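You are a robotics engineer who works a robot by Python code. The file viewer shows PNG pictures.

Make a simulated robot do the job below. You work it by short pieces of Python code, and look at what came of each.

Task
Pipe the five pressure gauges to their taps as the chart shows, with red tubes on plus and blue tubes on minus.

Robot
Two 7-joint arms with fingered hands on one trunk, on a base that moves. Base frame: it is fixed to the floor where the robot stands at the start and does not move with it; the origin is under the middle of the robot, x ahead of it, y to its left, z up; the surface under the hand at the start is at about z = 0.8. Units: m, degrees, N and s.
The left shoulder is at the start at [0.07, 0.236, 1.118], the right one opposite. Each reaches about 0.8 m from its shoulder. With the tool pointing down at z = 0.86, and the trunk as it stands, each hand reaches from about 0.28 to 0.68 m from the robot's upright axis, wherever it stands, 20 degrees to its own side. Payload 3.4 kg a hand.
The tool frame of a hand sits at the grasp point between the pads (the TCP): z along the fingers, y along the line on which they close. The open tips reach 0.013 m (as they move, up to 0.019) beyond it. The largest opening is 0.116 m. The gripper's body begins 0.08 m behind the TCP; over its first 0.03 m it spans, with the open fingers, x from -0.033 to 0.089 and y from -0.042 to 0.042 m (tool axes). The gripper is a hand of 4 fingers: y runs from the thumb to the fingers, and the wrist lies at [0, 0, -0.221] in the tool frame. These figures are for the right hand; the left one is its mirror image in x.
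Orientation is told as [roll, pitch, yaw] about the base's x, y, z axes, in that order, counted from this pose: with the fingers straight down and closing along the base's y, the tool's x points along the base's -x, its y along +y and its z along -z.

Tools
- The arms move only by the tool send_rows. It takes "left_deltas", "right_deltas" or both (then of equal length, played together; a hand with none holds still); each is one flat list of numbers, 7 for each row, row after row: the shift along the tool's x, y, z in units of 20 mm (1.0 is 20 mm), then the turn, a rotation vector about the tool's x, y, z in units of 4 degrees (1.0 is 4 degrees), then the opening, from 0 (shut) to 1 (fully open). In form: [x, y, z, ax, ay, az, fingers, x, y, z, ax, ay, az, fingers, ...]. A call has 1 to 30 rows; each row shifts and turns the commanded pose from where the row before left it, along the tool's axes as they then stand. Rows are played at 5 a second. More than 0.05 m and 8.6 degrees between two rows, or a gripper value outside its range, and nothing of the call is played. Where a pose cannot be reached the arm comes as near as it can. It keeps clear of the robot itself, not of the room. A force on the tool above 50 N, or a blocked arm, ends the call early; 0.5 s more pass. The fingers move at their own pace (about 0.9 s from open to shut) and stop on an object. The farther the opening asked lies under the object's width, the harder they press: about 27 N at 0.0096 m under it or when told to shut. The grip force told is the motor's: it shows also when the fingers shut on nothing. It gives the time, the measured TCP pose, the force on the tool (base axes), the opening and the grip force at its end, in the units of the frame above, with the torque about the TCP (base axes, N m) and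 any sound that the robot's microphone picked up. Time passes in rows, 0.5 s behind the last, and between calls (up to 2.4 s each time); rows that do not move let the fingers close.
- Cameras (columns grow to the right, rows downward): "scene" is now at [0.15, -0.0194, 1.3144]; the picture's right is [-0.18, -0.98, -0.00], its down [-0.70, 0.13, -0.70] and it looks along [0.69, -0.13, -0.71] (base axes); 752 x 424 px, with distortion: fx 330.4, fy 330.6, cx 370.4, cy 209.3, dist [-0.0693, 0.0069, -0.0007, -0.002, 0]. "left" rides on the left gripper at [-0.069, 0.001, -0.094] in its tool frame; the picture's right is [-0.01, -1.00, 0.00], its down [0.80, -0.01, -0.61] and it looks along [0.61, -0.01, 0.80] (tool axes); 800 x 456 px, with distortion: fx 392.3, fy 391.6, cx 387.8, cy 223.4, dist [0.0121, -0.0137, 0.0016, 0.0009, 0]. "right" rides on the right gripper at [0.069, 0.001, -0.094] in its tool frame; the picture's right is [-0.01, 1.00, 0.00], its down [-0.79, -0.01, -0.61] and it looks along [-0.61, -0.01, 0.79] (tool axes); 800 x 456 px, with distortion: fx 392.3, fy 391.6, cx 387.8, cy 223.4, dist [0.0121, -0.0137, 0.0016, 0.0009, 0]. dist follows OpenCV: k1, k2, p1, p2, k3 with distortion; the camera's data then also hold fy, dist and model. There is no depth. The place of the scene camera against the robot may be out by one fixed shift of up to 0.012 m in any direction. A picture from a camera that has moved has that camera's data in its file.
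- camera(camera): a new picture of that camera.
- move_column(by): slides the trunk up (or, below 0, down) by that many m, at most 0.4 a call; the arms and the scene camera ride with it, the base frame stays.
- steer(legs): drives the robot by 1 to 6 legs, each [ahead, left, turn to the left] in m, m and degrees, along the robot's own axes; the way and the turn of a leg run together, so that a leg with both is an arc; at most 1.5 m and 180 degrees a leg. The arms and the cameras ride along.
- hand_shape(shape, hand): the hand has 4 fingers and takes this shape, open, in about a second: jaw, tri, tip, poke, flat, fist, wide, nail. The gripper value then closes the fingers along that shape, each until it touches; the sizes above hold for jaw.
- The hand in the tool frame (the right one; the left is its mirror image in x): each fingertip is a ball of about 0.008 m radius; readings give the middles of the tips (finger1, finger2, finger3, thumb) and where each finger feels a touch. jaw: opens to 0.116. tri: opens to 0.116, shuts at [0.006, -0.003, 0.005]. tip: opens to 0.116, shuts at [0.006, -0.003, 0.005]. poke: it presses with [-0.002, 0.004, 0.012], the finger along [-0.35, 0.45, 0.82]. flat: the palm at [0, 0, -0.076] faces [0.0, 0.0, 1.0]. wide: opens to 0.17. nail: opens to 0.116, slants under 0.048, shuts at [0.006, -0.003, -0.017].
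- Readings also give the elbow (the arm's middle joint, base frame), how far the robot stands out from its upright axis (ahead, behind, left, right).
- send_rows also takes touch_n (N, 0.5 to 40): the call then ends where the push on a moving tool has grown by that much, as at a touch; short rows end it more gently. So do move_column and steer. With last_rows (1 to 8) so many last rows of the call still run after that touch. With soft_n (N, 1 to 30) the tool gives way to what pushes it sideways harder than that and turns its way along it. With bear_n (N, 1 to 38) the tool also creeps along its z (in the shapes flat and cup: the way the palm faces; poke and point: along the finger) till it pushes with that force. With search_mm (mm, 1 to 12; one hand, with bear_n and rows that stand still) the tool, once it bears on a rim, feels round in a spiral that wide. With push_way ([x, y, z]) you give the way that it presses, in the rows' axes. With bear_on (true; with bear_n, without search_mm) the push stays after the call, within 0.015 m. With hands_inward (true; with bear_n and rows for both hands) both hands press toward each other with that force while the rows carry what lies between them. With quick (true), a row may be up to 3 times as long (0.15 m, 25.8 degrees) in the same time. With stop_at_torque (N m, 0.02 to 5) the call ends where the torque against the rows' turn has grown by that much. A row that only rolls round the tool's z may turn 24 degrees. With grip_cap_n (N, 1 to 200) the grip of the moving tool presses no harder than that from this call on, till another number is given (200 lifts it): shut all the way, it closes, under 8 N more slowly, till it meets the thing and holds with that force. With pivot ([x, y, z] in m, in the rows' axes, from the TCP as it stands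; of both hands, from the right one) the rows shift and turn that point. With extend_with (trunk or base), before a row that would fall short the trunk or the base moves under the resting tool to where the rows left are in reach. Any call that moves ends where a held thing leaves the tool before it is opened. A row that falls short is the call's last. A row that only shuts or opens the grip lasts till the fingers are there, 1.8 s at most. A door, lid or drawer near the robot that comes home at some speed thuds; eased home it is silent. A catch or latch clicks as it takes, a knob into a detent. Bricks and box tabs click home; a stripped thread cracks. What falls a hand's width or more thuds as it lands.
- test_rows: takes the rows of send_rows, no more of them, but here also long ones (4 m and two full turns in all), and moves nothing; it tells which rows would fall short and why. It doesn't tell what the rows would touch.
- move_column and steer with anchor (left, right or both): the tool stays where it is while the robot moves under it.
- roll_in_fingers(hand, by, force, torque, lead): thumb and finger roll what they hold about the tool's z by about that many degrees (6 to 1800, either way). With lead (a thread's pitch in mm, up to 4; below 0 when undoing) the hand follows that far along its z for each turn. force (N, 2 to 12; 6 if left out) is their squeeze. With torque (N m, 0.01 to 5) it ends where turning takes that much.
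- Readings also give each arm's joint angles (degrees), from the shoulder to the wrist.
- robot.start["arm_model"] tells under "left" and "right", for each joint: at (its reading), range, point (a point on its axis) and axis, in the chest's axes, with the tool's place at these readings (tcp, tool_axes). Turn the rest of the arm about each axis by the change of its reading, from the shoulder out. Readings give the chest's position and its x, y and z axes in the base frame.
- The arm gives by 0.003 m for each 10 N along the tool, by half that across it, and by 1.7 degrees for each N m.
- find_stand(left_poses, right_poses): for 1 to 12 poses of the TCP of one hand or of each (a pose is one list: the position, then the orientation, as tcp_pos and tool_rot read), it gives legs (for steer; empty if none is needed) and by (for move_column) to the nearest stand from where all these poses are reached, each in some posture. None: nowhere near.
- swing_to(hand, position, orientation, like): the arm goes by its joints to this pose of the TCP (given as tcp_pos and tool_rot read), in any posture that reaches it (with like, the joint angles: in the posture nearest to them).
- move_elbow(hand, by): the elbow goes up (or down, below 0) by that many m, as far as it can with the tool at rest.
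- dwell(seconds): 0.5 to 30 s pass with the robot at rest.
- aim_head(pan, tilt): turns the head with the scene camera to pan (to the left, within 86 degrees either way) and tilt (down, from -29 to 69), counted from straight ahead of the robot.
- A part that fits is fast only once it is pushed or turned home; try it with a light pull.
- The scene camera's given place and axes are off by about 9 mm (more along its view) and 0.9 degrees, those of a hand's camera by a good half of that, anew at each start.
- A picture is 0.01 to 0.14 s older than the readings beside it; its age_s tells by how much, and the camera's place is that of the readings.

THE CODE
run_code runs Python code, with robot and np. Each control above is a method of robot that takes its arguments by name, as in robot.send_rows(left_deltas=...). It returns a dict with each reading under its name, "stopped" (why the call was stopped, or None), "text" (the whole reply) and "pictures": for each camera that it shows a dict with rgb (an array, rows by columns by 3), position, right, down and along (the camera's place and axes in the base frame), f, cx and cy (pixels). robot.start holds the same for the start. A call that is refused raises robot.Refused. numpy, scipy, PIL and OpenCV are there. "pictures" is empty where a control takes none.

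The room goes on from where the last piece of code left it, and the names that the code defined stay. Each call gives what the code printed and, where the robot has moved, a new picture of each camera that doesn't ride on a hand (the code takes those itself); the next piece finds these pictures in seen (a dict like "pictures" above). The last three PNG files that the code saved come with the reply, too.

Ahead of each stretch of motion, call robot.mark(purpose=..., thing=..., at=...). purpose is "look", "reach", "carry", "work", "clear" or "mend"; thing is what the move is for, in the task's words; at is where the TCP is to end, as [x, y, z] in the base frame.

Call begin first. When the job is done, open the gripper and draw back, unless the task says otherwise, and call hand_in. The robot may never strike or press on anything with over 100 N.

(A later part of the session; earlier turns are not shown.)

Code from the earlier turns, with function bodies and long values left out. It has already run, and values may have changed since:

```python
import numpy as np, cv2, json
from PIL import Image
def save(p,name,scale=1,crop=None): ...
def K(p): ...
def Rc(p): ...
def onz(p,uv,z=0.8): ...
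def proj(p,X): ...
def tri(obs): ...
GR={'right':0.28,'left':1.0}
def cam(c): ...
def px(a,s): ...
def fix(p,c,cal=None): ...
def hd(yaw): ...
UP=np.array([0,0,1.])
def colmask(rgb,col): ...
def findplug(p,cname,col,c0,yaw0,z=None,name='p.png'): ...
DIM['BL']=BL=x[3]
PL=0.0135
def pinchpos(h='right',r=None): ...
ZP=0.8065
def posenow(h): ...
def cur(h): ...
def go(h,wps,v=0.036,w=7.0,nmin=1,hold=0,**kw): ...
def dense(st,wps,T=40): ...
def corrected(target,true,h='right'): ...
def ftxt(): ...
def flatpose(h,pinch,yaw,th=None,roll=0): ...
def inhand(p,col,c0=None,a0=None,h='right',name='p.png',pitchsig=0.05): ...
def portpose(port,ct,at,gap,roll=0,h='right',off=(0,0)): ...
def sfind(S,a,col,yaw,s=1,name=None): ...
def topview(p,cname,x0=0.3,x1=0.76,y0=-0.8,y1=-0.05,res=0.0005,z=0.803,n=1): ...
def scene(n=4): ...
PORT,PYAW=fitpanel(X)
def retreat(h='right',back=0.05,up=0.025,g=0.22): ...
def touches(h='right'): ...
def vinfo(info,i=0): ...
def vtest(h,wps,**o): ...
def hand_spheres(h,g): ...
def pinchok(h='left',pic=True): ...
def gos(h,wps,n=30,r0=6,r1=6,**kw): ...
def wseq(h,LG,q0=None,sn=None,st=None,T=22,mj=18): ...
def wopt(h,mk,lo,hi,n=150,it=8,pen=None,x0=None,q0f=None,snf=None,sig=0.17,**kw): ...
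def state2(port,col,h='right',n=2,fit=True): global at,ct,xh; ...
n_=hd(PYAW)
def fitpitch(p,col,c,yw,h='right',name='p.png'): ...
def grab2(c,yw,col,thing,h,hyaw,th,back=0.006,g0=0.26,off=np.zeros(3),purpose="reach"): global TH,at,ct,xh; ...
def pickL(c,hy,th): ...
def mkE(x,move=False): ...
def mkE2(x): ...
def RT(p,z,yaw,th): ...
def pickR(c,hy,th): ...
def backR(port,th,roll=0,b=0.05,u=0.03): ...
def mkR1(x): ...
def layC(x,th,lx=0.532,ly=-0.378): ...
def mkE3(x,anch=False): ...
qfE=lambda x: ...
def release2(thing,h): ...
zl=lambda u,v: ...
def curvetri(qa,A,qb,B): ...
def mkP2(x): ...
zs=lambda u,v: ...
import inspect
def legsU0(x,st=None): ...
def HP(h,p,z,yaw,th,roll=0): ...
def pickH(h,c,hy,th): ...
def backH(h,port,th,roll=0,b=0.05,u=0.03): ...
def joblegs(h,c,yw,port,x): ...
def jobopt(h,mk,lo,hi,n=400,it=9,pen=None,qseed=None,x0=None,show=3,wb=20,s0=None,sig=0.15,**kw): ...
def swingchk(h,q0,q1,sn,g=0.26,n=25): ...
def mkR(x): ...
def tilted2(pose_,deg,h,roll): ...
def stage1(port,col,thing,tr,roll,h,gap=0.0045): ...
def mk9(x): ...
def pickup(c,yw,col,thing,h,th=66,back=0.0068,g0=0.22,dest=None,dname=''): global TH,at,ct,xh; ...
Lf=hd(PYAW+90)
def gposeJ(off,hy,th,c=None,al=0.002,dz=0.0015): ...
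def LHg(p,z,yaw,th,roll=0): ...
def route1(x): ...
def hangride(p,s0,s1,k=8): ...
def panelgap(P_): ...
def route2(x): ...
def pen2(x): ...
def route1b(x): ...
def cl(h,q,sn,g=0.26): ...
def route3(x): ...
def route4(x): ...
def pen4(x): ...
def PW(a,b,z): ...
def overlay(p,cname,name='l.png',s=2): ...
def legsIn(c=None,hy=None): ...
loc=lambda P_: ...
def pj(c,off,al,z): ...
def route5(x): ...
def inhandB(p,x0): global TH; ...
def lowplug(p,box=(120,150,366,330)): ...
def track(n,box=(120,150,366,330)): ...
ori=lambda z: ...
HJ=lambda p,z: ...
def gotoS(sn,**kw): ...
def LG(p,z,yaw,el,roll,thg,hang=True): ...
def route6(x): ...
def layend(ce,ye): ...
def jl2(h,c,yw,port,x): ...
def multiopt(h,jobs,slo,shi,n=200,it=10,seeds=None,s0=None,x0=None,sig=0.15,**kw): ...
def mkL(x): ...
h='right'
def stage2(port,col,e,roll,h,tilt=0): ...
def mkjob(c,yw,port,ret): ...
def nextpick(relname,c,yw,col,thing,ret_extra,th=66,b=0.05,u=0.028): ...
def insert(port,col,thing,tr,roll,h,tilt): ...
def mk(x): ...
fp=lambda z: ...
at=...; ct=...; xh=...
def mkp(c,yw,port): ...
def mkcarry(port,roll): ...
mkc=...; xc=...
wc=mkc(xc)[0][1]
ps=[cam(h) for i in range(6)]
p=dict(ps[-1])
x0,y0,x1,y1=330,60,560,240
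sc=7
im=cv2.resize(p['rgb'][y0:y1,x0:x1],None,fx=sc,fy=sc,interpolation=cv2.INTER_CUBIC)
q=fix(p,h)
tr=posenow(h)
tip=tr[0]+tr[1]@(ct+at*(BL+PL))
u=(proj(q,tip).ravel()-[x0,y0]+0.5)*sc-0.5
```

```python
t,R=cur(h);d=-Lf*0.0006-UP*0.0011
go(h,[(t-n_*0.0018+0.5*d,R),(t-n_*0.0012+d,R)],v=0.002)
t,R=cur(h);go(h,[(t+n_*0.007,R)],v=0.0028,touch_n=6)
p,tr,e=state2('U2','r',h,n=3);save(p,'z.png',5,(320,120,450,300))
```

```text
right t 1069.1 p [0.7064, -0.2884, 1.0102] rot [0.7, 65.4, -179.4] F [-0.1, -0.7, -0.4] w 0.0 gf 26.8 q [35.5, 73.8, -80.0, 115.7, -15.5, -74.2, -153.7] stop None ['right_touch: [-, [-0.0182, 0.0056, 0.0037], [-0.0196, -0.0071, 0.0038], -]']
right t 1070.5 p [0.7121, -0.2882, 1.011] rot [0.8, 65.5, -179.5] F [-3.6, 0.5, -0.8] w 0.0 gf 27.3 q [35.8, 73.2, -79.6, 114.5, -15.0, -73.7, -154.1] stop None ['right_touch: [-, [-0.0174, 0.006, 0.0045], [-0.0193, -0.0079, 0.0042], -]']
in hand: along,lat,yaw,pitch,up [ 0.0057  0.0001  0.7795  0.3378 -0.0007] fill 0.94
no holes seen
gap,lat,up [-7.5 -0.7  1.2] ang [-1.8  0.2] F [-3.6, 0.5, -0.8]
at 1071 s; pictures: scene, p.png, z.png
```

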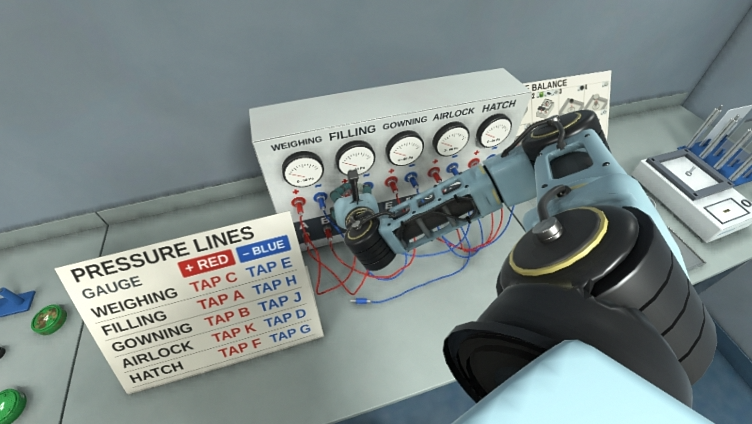

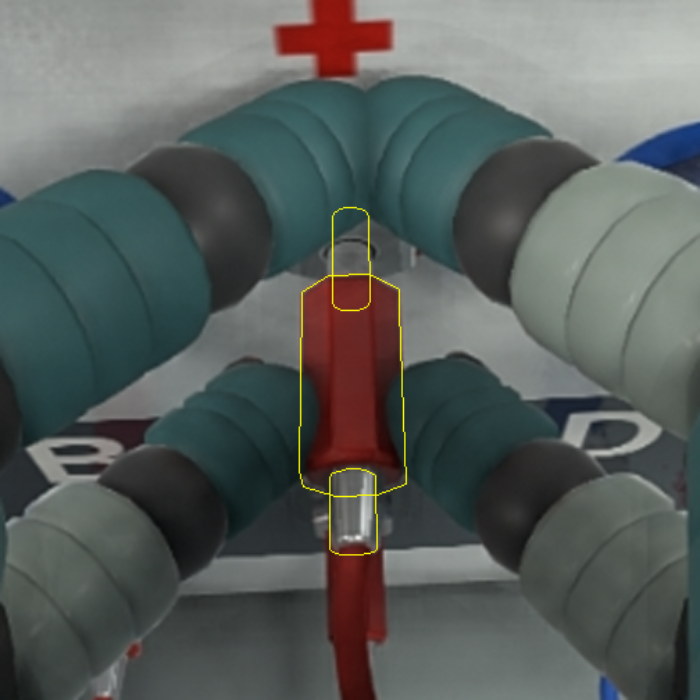

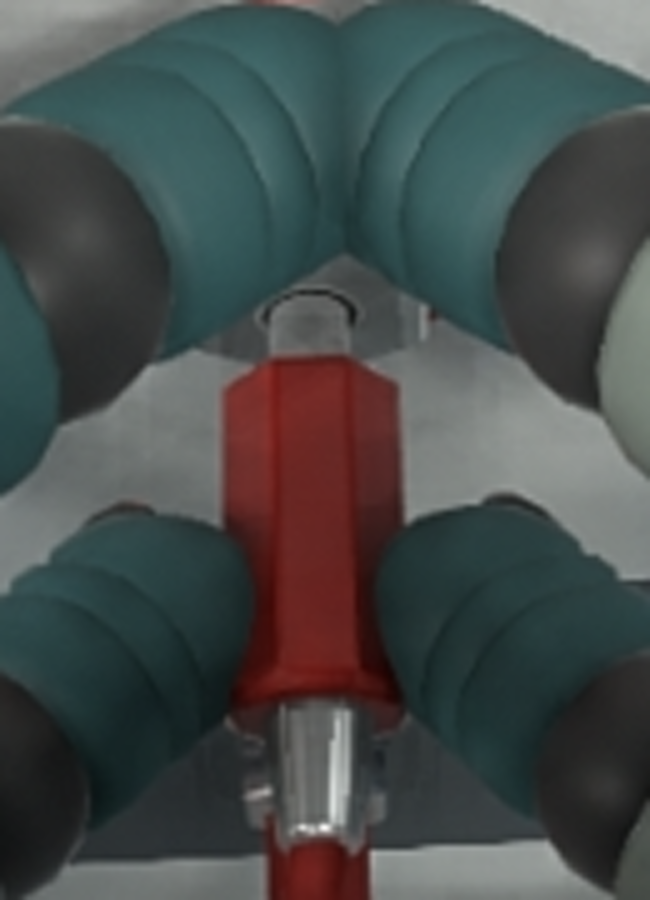

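```python
ok=stage2('U2','r',np.array([-6.3,0,0]),0,h,tilt=3)
S=scene(6);CC,YC=sfind(S,(361,301),'b',75,name='p2.png');Image.fromarray(topview(S,'scene',0.3,0.8,-0.65,0.05,0.0006)).save('t.png')
```

```text
right t 1072.1 p [0.7194, -0.2881, 1.0103] rot [0.5, 67.7, -179.7] F [-12.9, -1.5, -2.4] w 0.0 gf 26.7 q [35.7, 71.9, -79.7, 111.8, -17.5, -73.1, -152.9] stop None ['right_touch: [-, [-0.0179, 0.0068, 0.004], [-0.019, -0.006, 0.004], -]']
['heard: snap']
no holes seen
body to nut mm -1.4 fill 0.96 F [-12.9, -1.5, -2.4] T [0.02, 0.26, 0.02]
right t 1073.4 p [0.7186, -0.288, 1.01] rot [0.4, 68.2, -179.7] F [-1.2, -0.6, -0.3] w 0.0 gf 26.8 q [35.2, 72.0, -79.9, 112.5, -18.4, -74.2, -152.4] stop None ['right_touch: [-, [-0.0177, 0.0062, 0.0042], [-0.0186, -0.0054, 0.0042], -]']
[]
no holes seen
body to nut mm -0.9 fill 0.96 F [-1.2, -0.6, -0.3] T [-0.03, 0.05, 0.0]
right t 1074.1 p [0.7182, -0.288, 1.01] rot [0.4, 68.3, -179.8] F [4.3, -0.2, -0.5] w 0.0 gf 27.3 q [35.1, 72.0, -79.9, 112.8, -18.7, -74.6, -152.3] stop None ['right_touch: [-, [-0.0185, 0.0064, 0.0036], [-0.0187, -0.0053, 0.0039], -]']
[]
no holes seen
body to nut mm -1.1 fill 0.95 F [4.3, -0.2, -0.5] T [-0.01, -0.04, 0.05]
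OK U2
plug [ 0.5532 -0.2717  0.8065] 73.7 fill 0.88
at 1074 s; pictures: scene, p.png, p2.png, t.png
```

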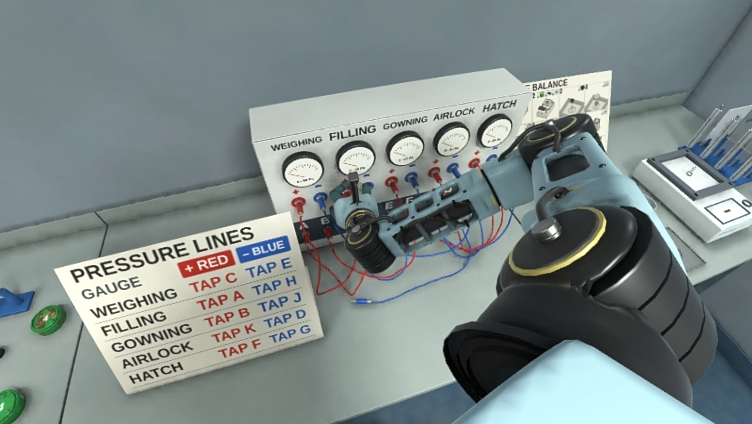

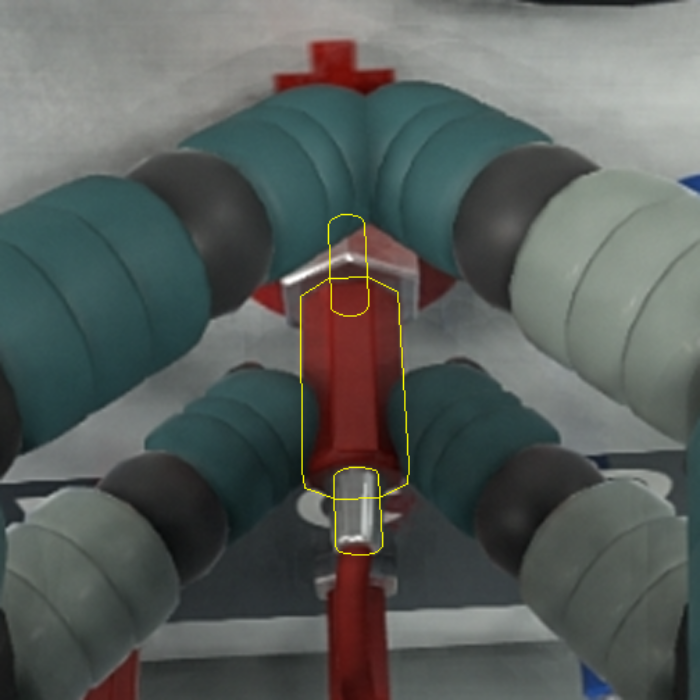

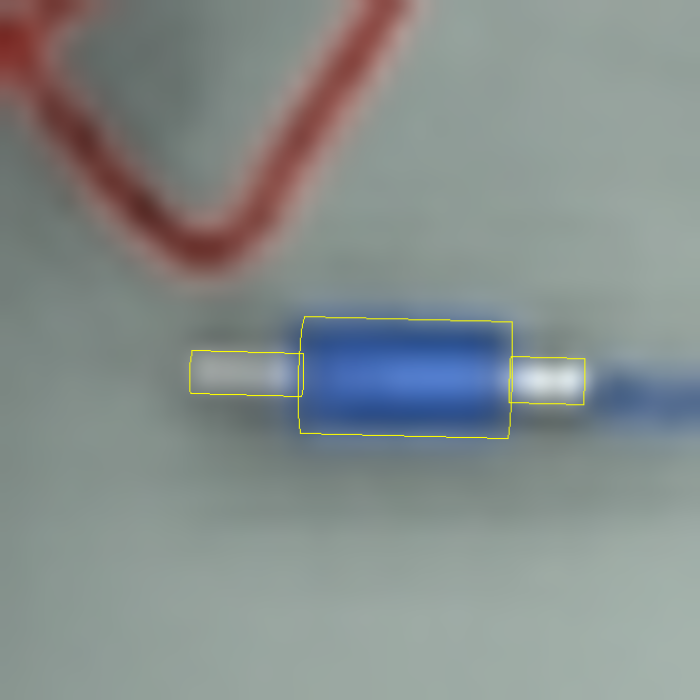

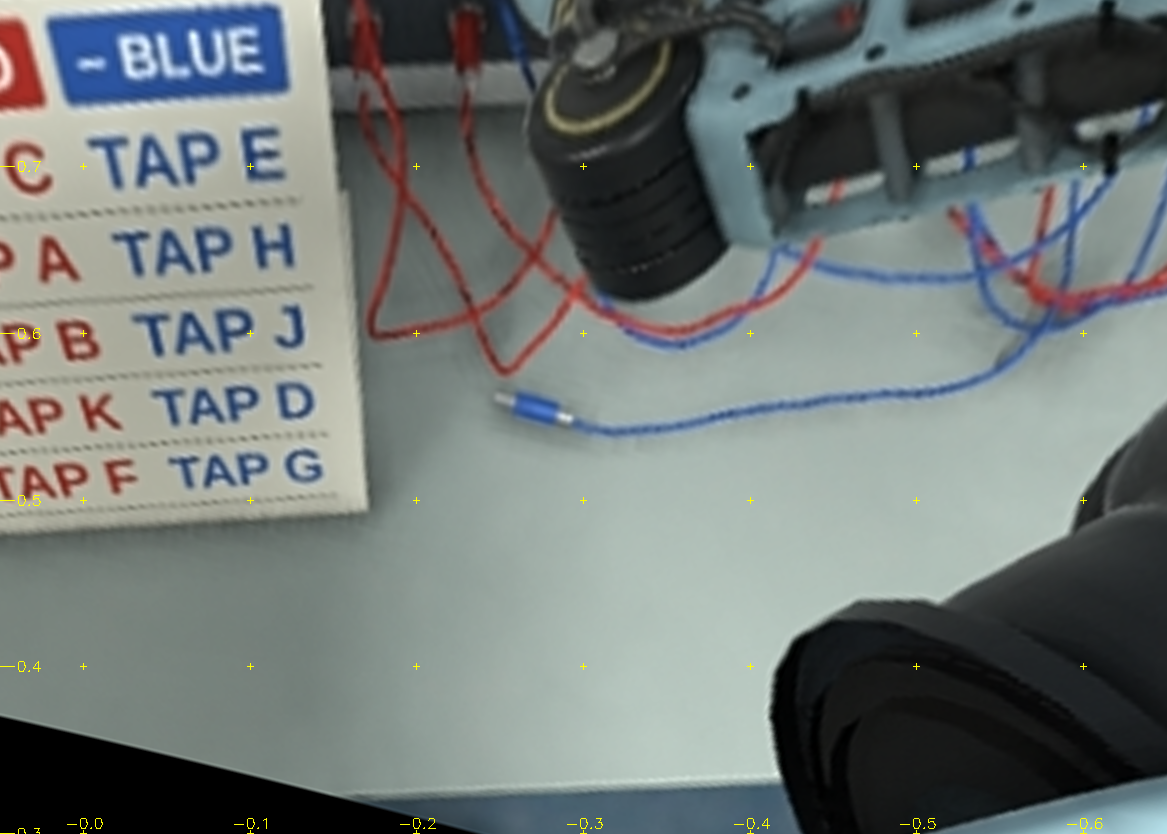

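```python
t,R=cur(h);ret=[w[:2] for w in retreat(h,0.05,0.028)]
hv=HP(h,CC[:2]-0.018*hd(YC)[:2]-[0.018,0],ZP+0.07,YC-6,64)
def mk(x):
    hov,L=jl2(h,CC,YC-6,'U3',x[:7])
    return [('rows',ret+[HP(h,x[7:9],x[9],x[10],x[11],x[12]),hv],{'g':0.24,'skip':('panel','gauges')})]+L
xt=wopt(h,mk,[65,-5,0.1,0.1,0.5,0.2,0,0.53,-0.34,0.975,-10,60,-15],[68,10,0.9,1,1,1,1,0.572,-0.27,1.03,50,80,25],n=80,it=5,mj=20,T=16)
release2("red tube's plug in FILLING plus",h)
w=retreat(h,0.05,0.028)+[(*HP(h,xt[7:9],xt[9],xt[10],xt[11],xt[12]),0.22),(*hv,0.2)]
robot.mark(purpose="reach",thing="free plug of the blue tube from tap H",at=[float(v) for v in hv[0]])
if vtest(h,[x[:2] for x in w],skip=('panel','gauges'),need=0.01):
    go(h,w,v=0.026)
    p=cam(h);c,yw=findplug(p,h,'b',CC,YC);save(p,'r.png',1.5);x=fitpitch(p,'b',c,yw,h,name=None)
```

```text
score -6.1 x [67.685, -4.538, 0.614, 0.805, 0.558, 0.35, 0.61, 0.571, -0.34, 0.975, 10.812, 79.337, -11.994]
  marg 15 err 0.0000 spd 12 len 13 [25, 79, -101, 98, -110, -43, -102] {}
  marg 44 err 0.0000 spd 15 len 2 [23, 61, -102, 72, -113, -52, -93] {'table': 0.024}
  marg 21 err 0.0000 spd 12 len 10 [32, 81, -87, 120, -25, -76, -148] {'gauges': 0.031}
  marg 23 err 0.0000 spd 6 len 1 [34, 79, -85, 113, -25, -70, -148] {}
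  marg 19 err 0.0000 spd 8 len 1 [33, 83, -86, 124, -25, -77, -149] {}
right t 1076.7 p [0.7134, -0.2877, 1.0104] rot [0.5, 68.3, -179.7] F [-0.4, -0.2, -1.2] w 0.0258 gf 0.2 q [34.8, 72.1, -80.0, 113.3, -18.9, -75.1, -152.1] stop None []
  marg 15 err 0.0000 spd 12 len 13 [25, 79, -101, 98, -110, -42, -101] {}
15 ['every row is in reach']
right t 1080.3 p [0.5348, -0.2866, 0.8969] rot [0.4, 64.1, -112.4] F [-0.3, 0.2, -0.1] w 0.022 gf 0.1 q [22.7, 80.1, -97.7, 98.8, -110.9, -42.7, -102.3] stop None []
plug [ 0.5549 -0.2705  0.8065] 74.4 fill 0.97
x,y,yaw,pitch [ 0.5548 -0.2706 74.5767  3.9218] 0.97
at 1080 s; pictures: scene, p.png, r.png
```

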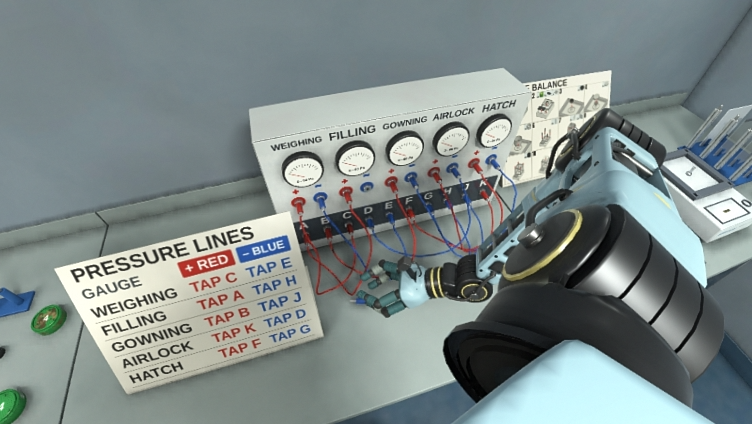

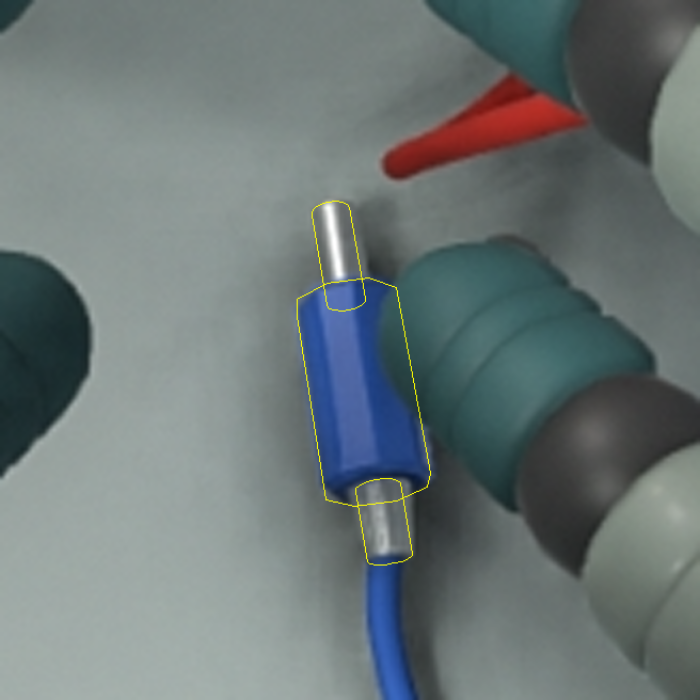

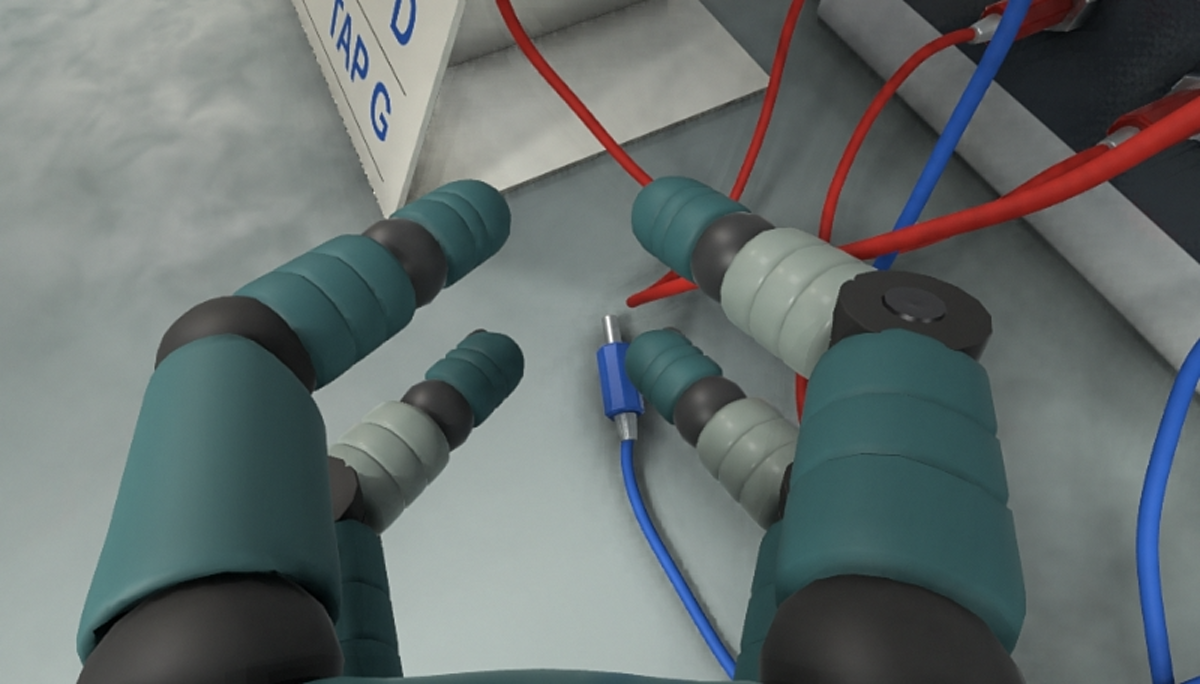

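```python
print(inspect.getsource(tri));S=scene(8);save(S,'s.png',10,(320,220,400,320))
qs=fix(S,'scene');qr_=fix(p,h)
def ray(q,u): 
    P_=onz(q,np.array(u,float),0.0);d=P_-q['position'];return q['position'],d/np.linalg.norm(d)
for u in ((630,302),(690,283),(860,250),(1000,210),(1100,165),(1190,118)):
    o,d=ray(qr_,px(u,1.5));out=[]
    for z in np.arange(0.80,0.99,0.004):
        P_=o+d*(z-o[2])/d[2];uu=np.array(proj(qs,P_)).ravel();m=colmask(S['rgb'],'r')
        if 0<uu[0]<750 and 0<uu[1]<422 and m[int(round(uu[1])),int(round(uu[0]))]>0.35: out.append(P_.round(3).tolist())
    print(u,out)
```

```text
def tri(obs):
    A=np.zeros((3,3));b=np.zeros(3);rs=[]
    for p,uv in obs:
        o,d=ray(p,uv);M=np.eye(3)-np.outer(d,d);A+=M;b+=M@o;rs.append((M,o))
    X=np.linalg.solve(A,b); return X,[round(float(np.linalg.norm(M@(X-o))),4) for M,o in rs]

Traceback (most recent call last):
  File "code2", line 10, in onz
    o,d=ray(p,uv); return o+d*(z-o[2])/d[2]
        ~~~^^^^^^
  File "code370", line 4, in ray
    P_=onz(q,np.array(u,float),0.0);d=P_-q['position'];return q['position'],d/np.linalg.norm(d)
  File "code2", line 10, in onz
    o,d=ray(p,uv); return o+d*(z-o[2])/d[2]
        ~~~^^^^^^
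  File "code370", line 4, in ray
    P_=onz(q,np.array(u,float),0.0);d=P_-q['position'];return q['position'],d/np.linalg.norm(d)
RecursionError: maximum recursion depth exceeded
at 1080 s; pictures: s.png
```

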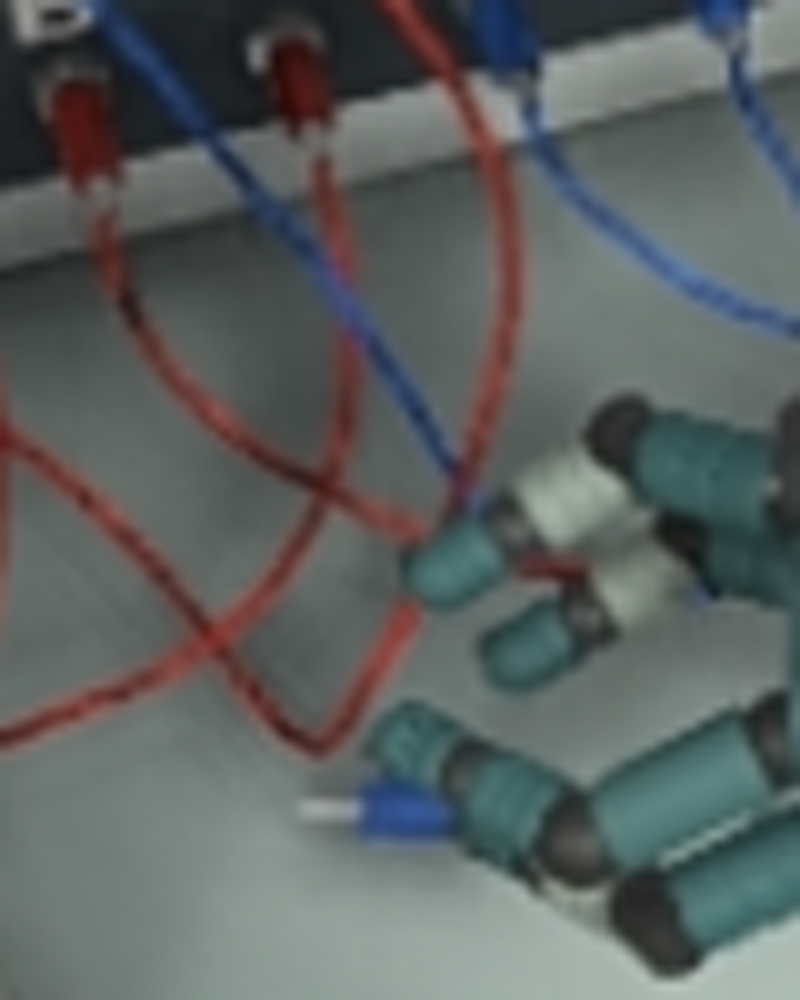

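```python
def ray(p,uv):
    n=cv2.undistortPointsIter(np.array([[uv]],float),K(p),np.array(p['dist'],float),None,None,(3,50,1e-9))[0,0]
    d=Rc(p)@np.array([n[0],n[1],1.]); return np.array(p['position']),d/np.linalg.norm(d)
cs=np.array([(318,748),(360,700),(410,610),(465,495),(505,370),(512,250),(490,150),(440,60),(395,5)],float)/10+[320,220]-0.45
cs=np.vstack([np.linspace(a,b,12) for a,b in zip(cs[:-1],cs[1:])]);TUB=[]
for u in ((630,302),(690,283),(860,250),(1000,210),(1100,165),(1190,118)):
    best=min(((max(tri([(qr_,px(u,1.5)),(qs,v)])[1]),i) for i,v in enumerate(cs)));P_=tri([(qr_,px(u,1.5)),(qs,cs[best[1]])])[0];TUB.append(P_);print(u,P_.round(3),best)
TUB=np.vstack([np.linspace(a,b,15) for a,b in zip(TUB[:-1],TUB[1:])])
for hy in (yw,yw-8,yw+10):
    g=c-0.0066*hd(yw);tg=flatpose(h,[g[0],g[1],ZP+0.0015],hy,66)
    for gg in (0.2,0.0):
        Hs=hand_spheres(h,gg);Hw=tg[0]+Hs[:,:3]@tg[1].T;D_=np.linalg.norm(Hw[:,None]-TUB[None],axis=-1)-Hs[:,3:4]-0.002;i,j=np.unravel_index(D_.argmin(),D_.shape);print(round(hy),gg,D_.min().round(4),Hs[i,:3].round(3),Hw[i].round(3),TUB[j].round(3))
```

```text
(630, 302) [ 0.565 -0.254  0.831] (0.0, 3)
(690, 283) [ 0.569 -0.276  0.873] (0.0001, 23)
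(860, 250) [ 0.589 -0.299  0.906] (0.0002, 41)
(1000, 210) [ 0.603 -0.308  0.923] (0.0001, 51)
(1100, 165) [ 0.613 -0.311  0.933] (0.0003, 57)
(1190, 118) [ 0.621 -0.312  0.94 ] (0.0, 63)
74 0.2 0.0013 [0.019 0.02  0.005] [ 0.576 -0.267  0.843] [ 0.567 -0.262  0.846]
74 0.0 -0.0062 [0.019 0.008 0.005] [ 0.565 -0.264  0.843] [ 0.566 -0.261  0.843]
66 0.2 0.0039 [0.019 0.02  0.005] [ 0.577 -0.27   0.843] [ 0.567 -0.262  0.846]
66 0.0 -0.0048 [0.019 0.008 0.005] [ 0.567 -0.266  0.843] [ 0.567 -0.262  0.846]
84 0.2 -0.0018 [0.019 0.02  0.005] [ 0.574 -0.263  0.843] [ 0.566 -0.261  0.843]
84 0.0 -0.0058 [0.019 0.008 0.005] [ 0.563 -0.262  0.843] [ 0.566 -0.261  0.843]
at 1080 s; pictures: none, as the robot has not moved
```

```python
THc=75;g=c-0.007*hd(yw)
def tubeclear(pose_,gg):
    Hs=hand_spheres(h,gg);Hw=pose_[0]+Hs[:,:3]@pose_[1].T;return round(float((np.linalg.norm(Hw[:,None]-TUB[None],axis=-1)-Hs[:,3:4]-0.002).min()),4)
tr=posenow(h);TH=THc
P0=flatpose(h,g-0.042*hd(yw)-[0.008,0,0]+UP*0.035,yw,THc-2);P1_=flatpose(h,g-0.03*hd(yw)+UP*0.012,yw,THc);P2_=flatpose(h,g-0.008*hd(yw)+UP*0.008,yw,THc);Pg=flatpose(h,g+UP*0.0015,yw,THc)
Pp,Rr_,_=dense(tr,[P0,P1_,P2_,Pg],30);print([tubeclear((a,b),0.2) for a,b in zip(Pp,Rr_)],tubeclear(Pg,0))
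w=[corrected(x,tr,h) for x in (P0,P1_,P2_)]
sc,info=wseq(h,[[('rows',w+[corrected(Pg,tr,h)],{'g':0.2})]+jl2(h,c,yw,'U3',[75,0,0.3,0.8,0.6,0.5,0.5])[1][1:]]);vinfo(info)
```

```text
[0.02, 0.0195, 0.0187, 0.0184, 0.0185, 0.019, 0.0196, 0.0205, 0.0214, 0.0223, 0.0231, 0.024, 0.0247, 0.0254, 0.0259, 0.0259, 0.0254, 0.0248, 0.0241, 0.0233, 0.0223, 0.0209, 0.0184, 0.0153, 0.0119, 0.0085, 0.0058, 0.004, 0.0032, 0.0028] -0.0014
  marg 37 err 0.0000 spd 18 len 3 [21, 54, -100, 56, -126, -64, -82] {'table': 0.009}
  marg 24 err 0.0000 spd 15 len 11 [24, 78, -82, 117, -36, -79, -139] {'gauges': 0.035, 'table': 0.029}
  marg 27 err 0.0000 spd 7 len 1 [26, 76, -80, 109, -35, -74, -139] {}
  marg 23 err 0.0000 spd 8 len 1 [24, 81, -81, 120, -36, -80, -141] {}
at 1080 s; pictures: none, as the robot has not moved
```

```python
print(h,c,yw,TH,GR)
for x in w: print(x[0],x[2:] )
print(cur(h)[0],posenow(h)[0],pinchpos(h))
save(cam('right'),'r.png',1.5)
p=cam('scene');save(p,'s.png',2)
```

```text
right [ 0.5549 -0.2705  0.8065] 74.43932991863242 75 {'right': 0.2, 'left': 0.26}
[ 0.532  -0.3177  0.8594] ()
[ 0.543  -0.3068  0.8365] ()
[ 0.5489 -0.2856  0.8325] ()
[ 0.5316 -0.2854  0.8958] [ 0.5335 -0.2846  0.8975] [ 0.5334 -0.2901  0.8776]
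at 1080 s; pictures: r.png, s.png
```

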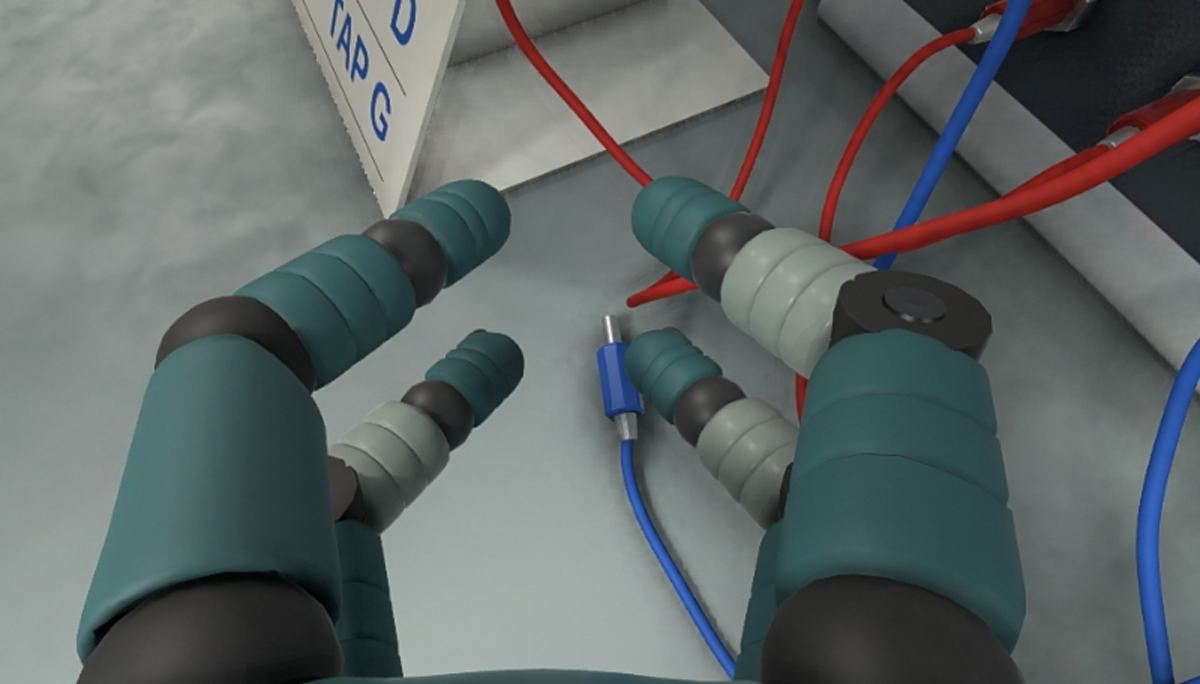

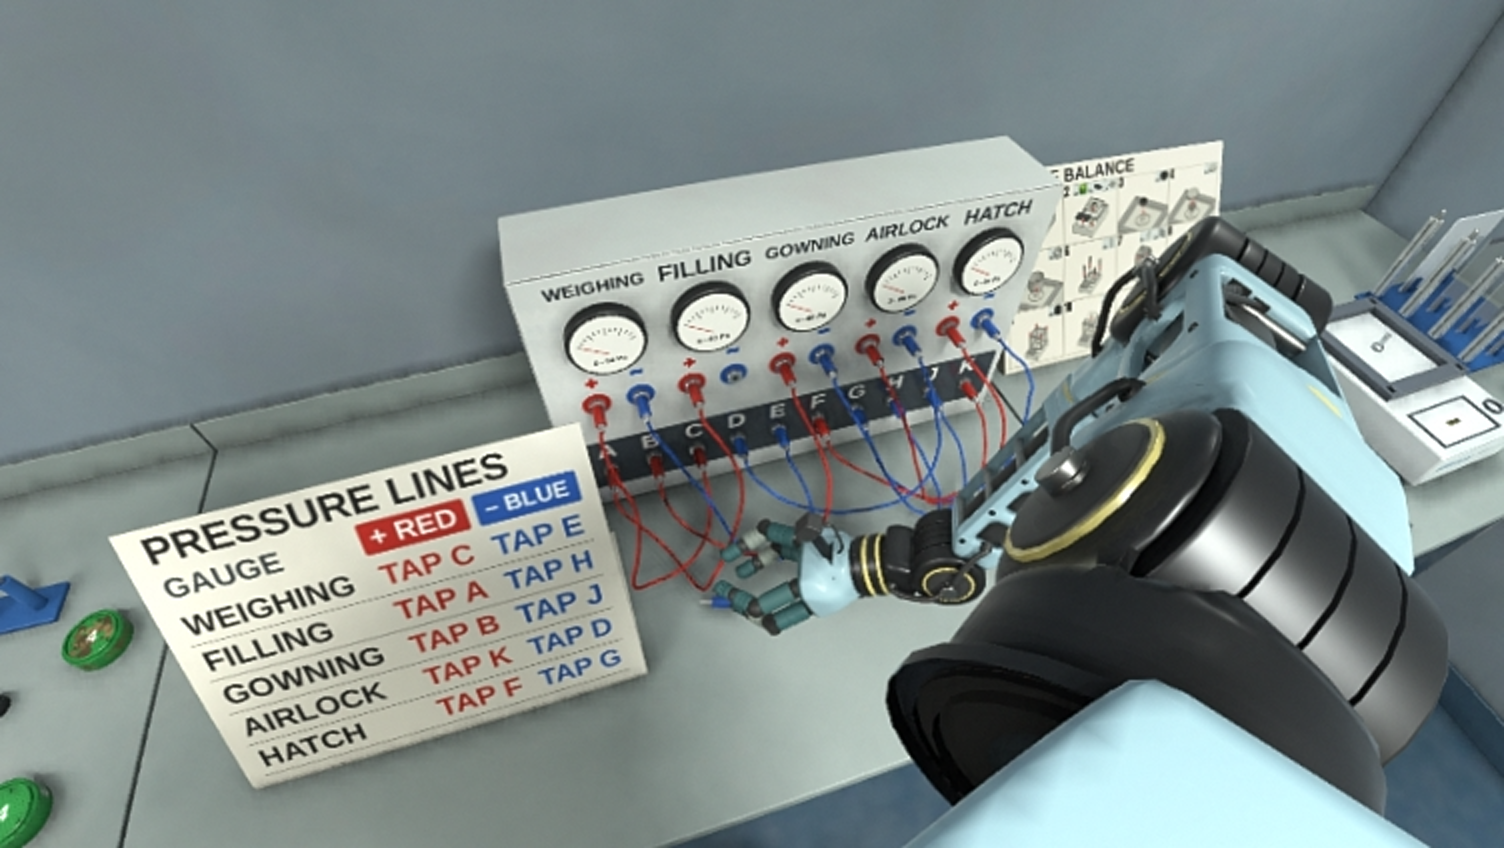

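```python
thing="free plug of the blue tube from tap H, for FILLING minus"
robot.mark(purpose="reach",thing=thing,at=[float(v) for v in w[-1][0]])
r=go(h,w,v=0.012);print(r['stopped'],ftxt())
p=cam(h);c2,yw2=findplug(p,h,'b',c,yw);print(c2-c,yw2-yw,pinchpos(h));save(p,'r.png',1.5)
```

```text
right t 1082.8 p [0.5533, -0.2872, 0.8324] rot [0.0, 74.6, -105.3] F [-0.3, 0.1, 0.8] w 0.022 gf 0.0 q [22.3, 56.9, -103.6, 58.6, -124.5, -65.8, -83.3] stop None []
None []
plug [ 0.5549 -0.2698  0.8065] 74.2 fill 0.89
[0.     0.0007 0.    ] -0.2465840973175233 [ 0.5532 -0.2874  0.8128]
at 1083 s; pictures: scene, p.png, r.png
```

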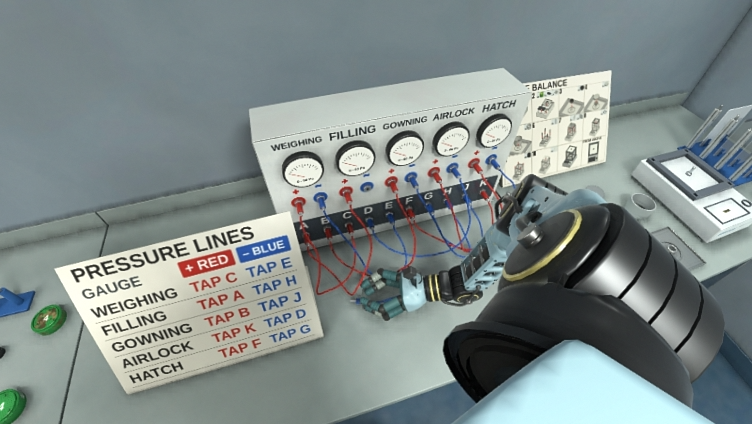

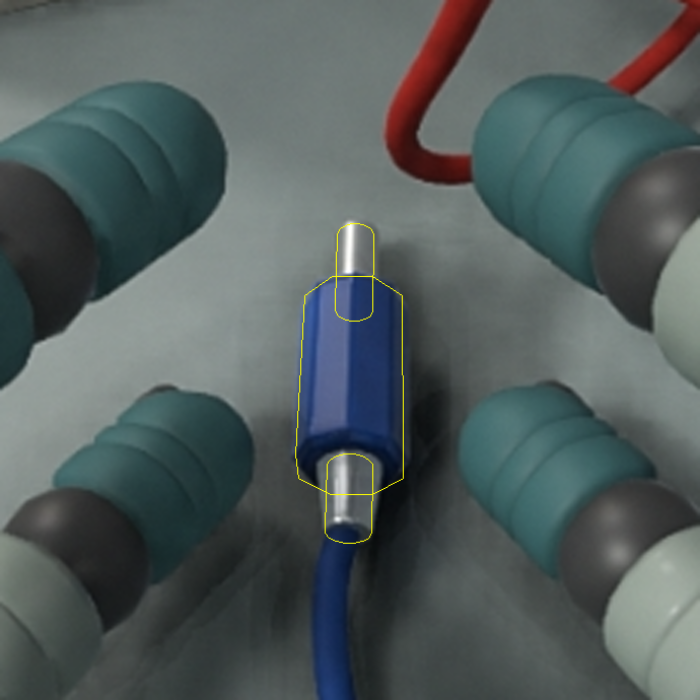

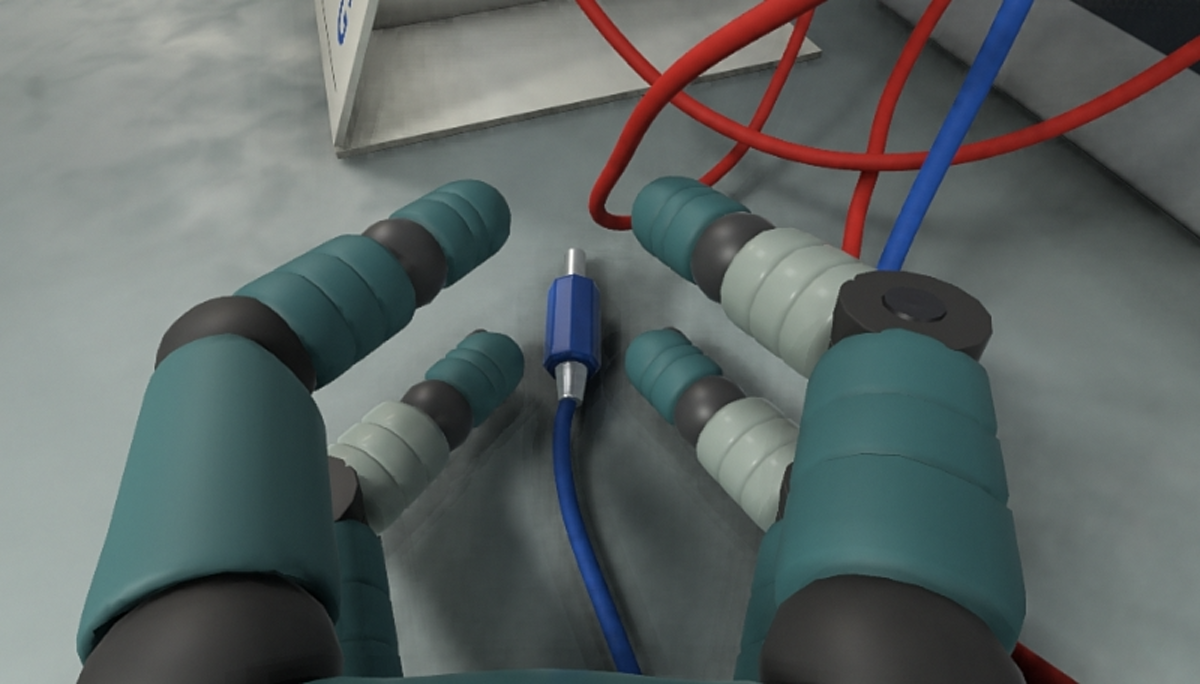

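```python
c,yw=c2,yw2
ok=grab2(c,yw,'b',thing,h,yw,75,back=0.007,g0=0.2);print(ok,touches(h))
```

```text
right t 1084.7 p [0.5552, -0.2764, 0.8261] rot [-0.2, 75.1, -106.1] F [0.5, -0.9, 2.1] w 0.0219 gf 0.0 q [22.1, 54.7, -102.9, 56.7, -123.9, -65.6, -83.3] stop stopped in row 7 (right hand): the force on the tool changed by as much as was asked; the commanded pose now lies on the row's line, as far along as the tool got ['right_touch: [-, [-0.0264, 0.0188, 0.0069], [-0.026, -0.0199, 0.0068], -]', "stopped in row 7 (right hand): the force on the tool changed by as much as was asked; the commanded pose now lies on the row's line, as far along as the tool got"]
right t 1086.5 p [0.5548, -0.2765, 0.8259] rot [-0.1, 75.1, -105.9] F [-0.9, 0.6, 1.1] w 0.0007 gf 27.5 q [22.1, 54.6, -102.9, 56.4, -123.9, -65.7, -83.2] stop None ['right_touch: [-, [-0.0204, 0.0069, 0.0065], [-0.0178, -0.0069, 0.0044], -]']
z 0.8064531983598261 0.8062531924852989
in hand: along,lat,yaw,pitch,up [ 0.0059 -0.      1.3681  0.3021 -0.0007] fill 0.89
pinch width 0.0229 contact offset mm [0.1 0.  0.6]
True [None, [-0.0204, 0.0069, 0.0065], [-0.0178, -0.0069, 0.0044], None]
at 1087 s; pictures: scene, p.png, r.png
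```

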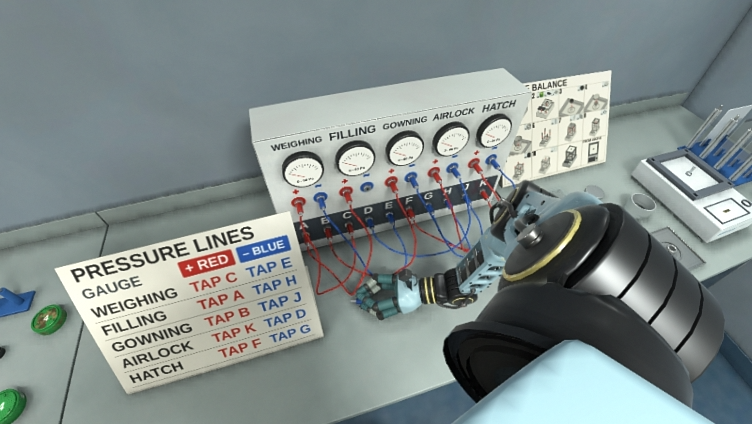

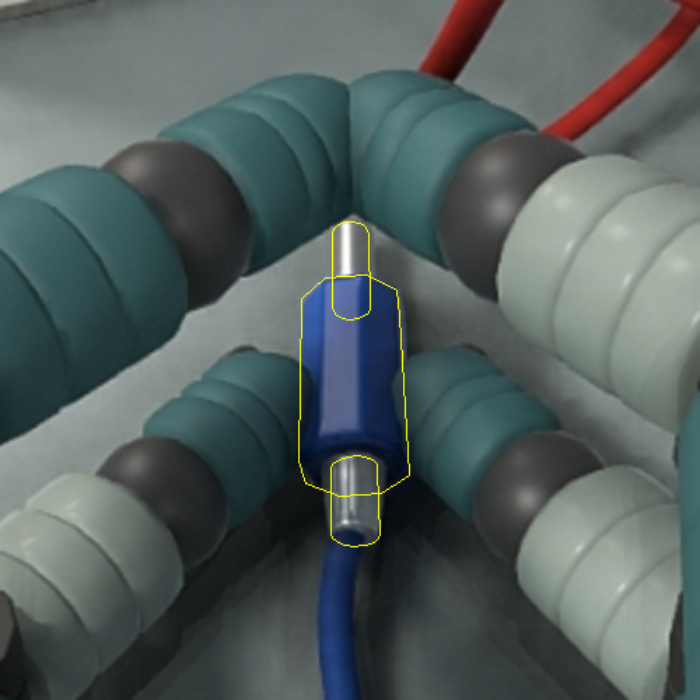

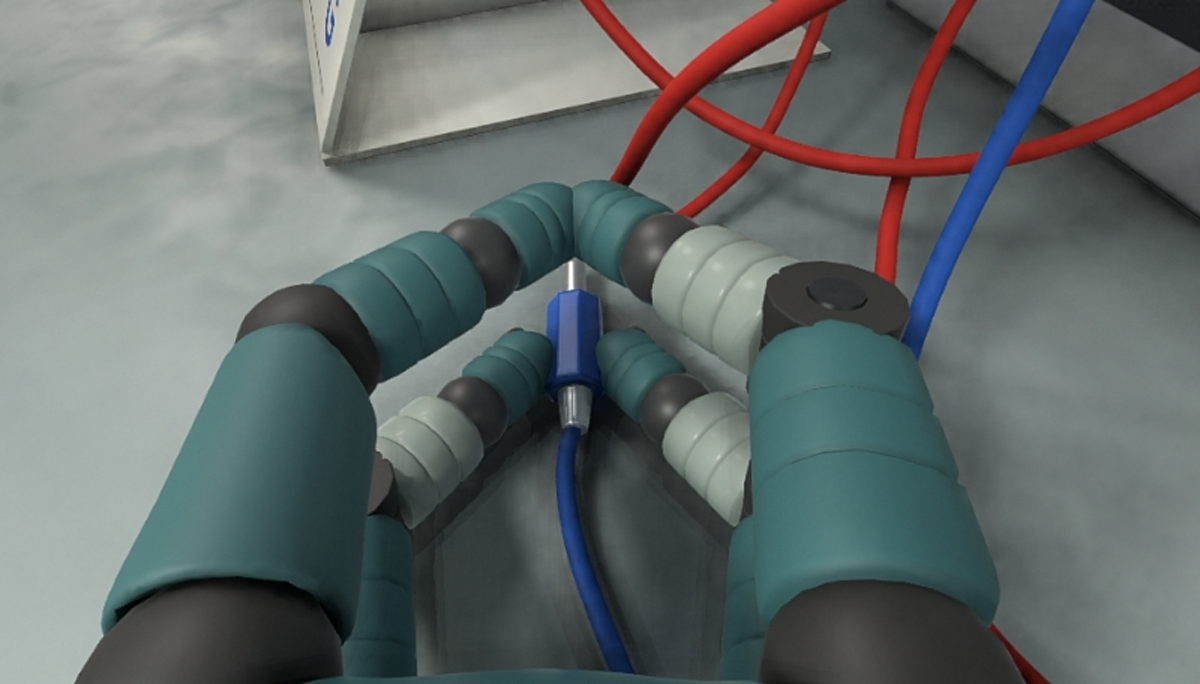

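```python
port='U3';roll=0
p0=pinchpos(h);print(p0,PORT[port])
first=HP(h,p0[:2]-0.035*hd(yw)[:2]+np.array([-0.012,0]),0.826,yw,75)
def mkc(x):
    pp=portpose(port,ct,at,0.034,roll,h)
    return [('rows',[first,HP(h,x[:2],x[2],x[3],x[4]),HP(h,x[5:7],x[7],x[8],x[9],roll*.5),(pp[0]-n_*0.025+UP*0.012,pp[1]),pp],{'g':0,'want':0.035}),('rows',[portpose(port,ct,at,-0.0133,roll,h)],{'g':0,'skip':('panel','gauges')})]
lo=[0.51,-0.335,0.88,40,60, 0.55,-0.35,0.975,5,60];hi=[0.555,-0.28,0.93,76,80, 0.60,-0.28,1.01,50,80]
xb=wopt(h,mkc,lo,hi,n=120,it=7)
W=mkc(xb)[0][1]
for x in W: print(x[0])
st=cur(h);Pp,Rr_,L=dense(st,[x[:2] for x in W],40);print(L,[tubeclear((Pp[i],Rr_[i]),0) for i in range(0,40,2)])
print(vtest(h,W,g=0))
```

```text
[ 0.5548 -0.2765  0.8063] [ 0.7352 -0.3359  0.9901]
score -1.1 x [0.546, -0.301, 0.923, 48.003, 74.992, 0.6, -0.287, 0.989, 26.933, 74.896]
  marg 18 err 0.0000 spd 12 len 12 [25, 78, -82, 118, -33, -80, -141] {'table': 0.018}
  marg 25 err 0.0000 spd 6 len 1 [28, 77, -80, 110, -30, -72, -142] {}
[ 0.5333 -0.3101  0.8456]
[ 0.546  -0.3007  0.9427]
[ 0.6001 -0.2874  1.0082]
[ 0.6443 -0.3396  1.0225]
[ 0.6693 -0.3386  1.0105]
12.427986440534427 [0.0094, 0.0274, 0.0273, 0.0262, 0.0271, 0.0307, 0.0293, 0.0305, 0.0334, 0.0366, 0.0396, 0.0415, 0.0438, 0.0447, 0.0454, 0.048, 0.0502, 0.0539, 0.0562, 0.0533]
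  marg 18 err 0.0000 spd 12 len 12 [25, 78, -82, 118, -33, -80, -141] {'table': 0.019}
14 ['every row is in reach']
True
at 1087 s; pictures: scene
```

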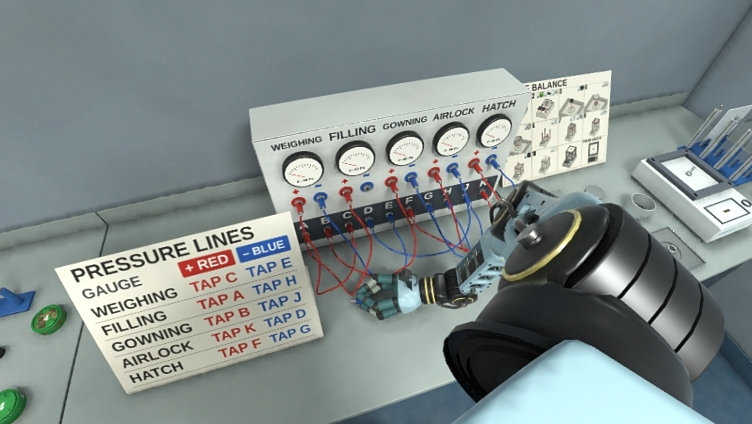

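```python
robot.mark(purpose="carry",thing=thing,at=[float(v) for v in W[-1][0]])
r=gos(h,W,n=24,r0=5,r1=5);print(r['stopped'])
p,tr,e=state2(port,'b',h);print(pinchok(h,False));save(p,'r.png',1.5)
```

```text
right t 1091.9 p [0.6702, -0.336, 1.0116] rot [2.1, 74.7, -177.1] F [0.2, 0.4, -0.5] w 0.0007 gf 27.0 q [22.2, 78.5, -79.6, 118.9, -33.9, -80.9, -142.2] stop None ['right_touch: [-, [-0.0195, 0.0075, 0.0043], [-0.0183, -0.0061, 0.0055], -]']
None
in hand: along,lat,yaw,pitch,up [ 0.0059 -0.0004  1.8047  0.3201 -0.0007] fill 0.97
locate ['letA0.97'] shift mm [-0.9  1.   0.1] rot [0.02 0.01 0.03] res px 0.1
gap,lat,up [35.   4.4  1.5] ang [0.5 0.2] F [0.2, 0.4, -0.5]
pinch width 0.0229 contact offset mm [0.3 0.7 0.1]
True
at 1092 s; pictures: scene, p.png, r.png
```

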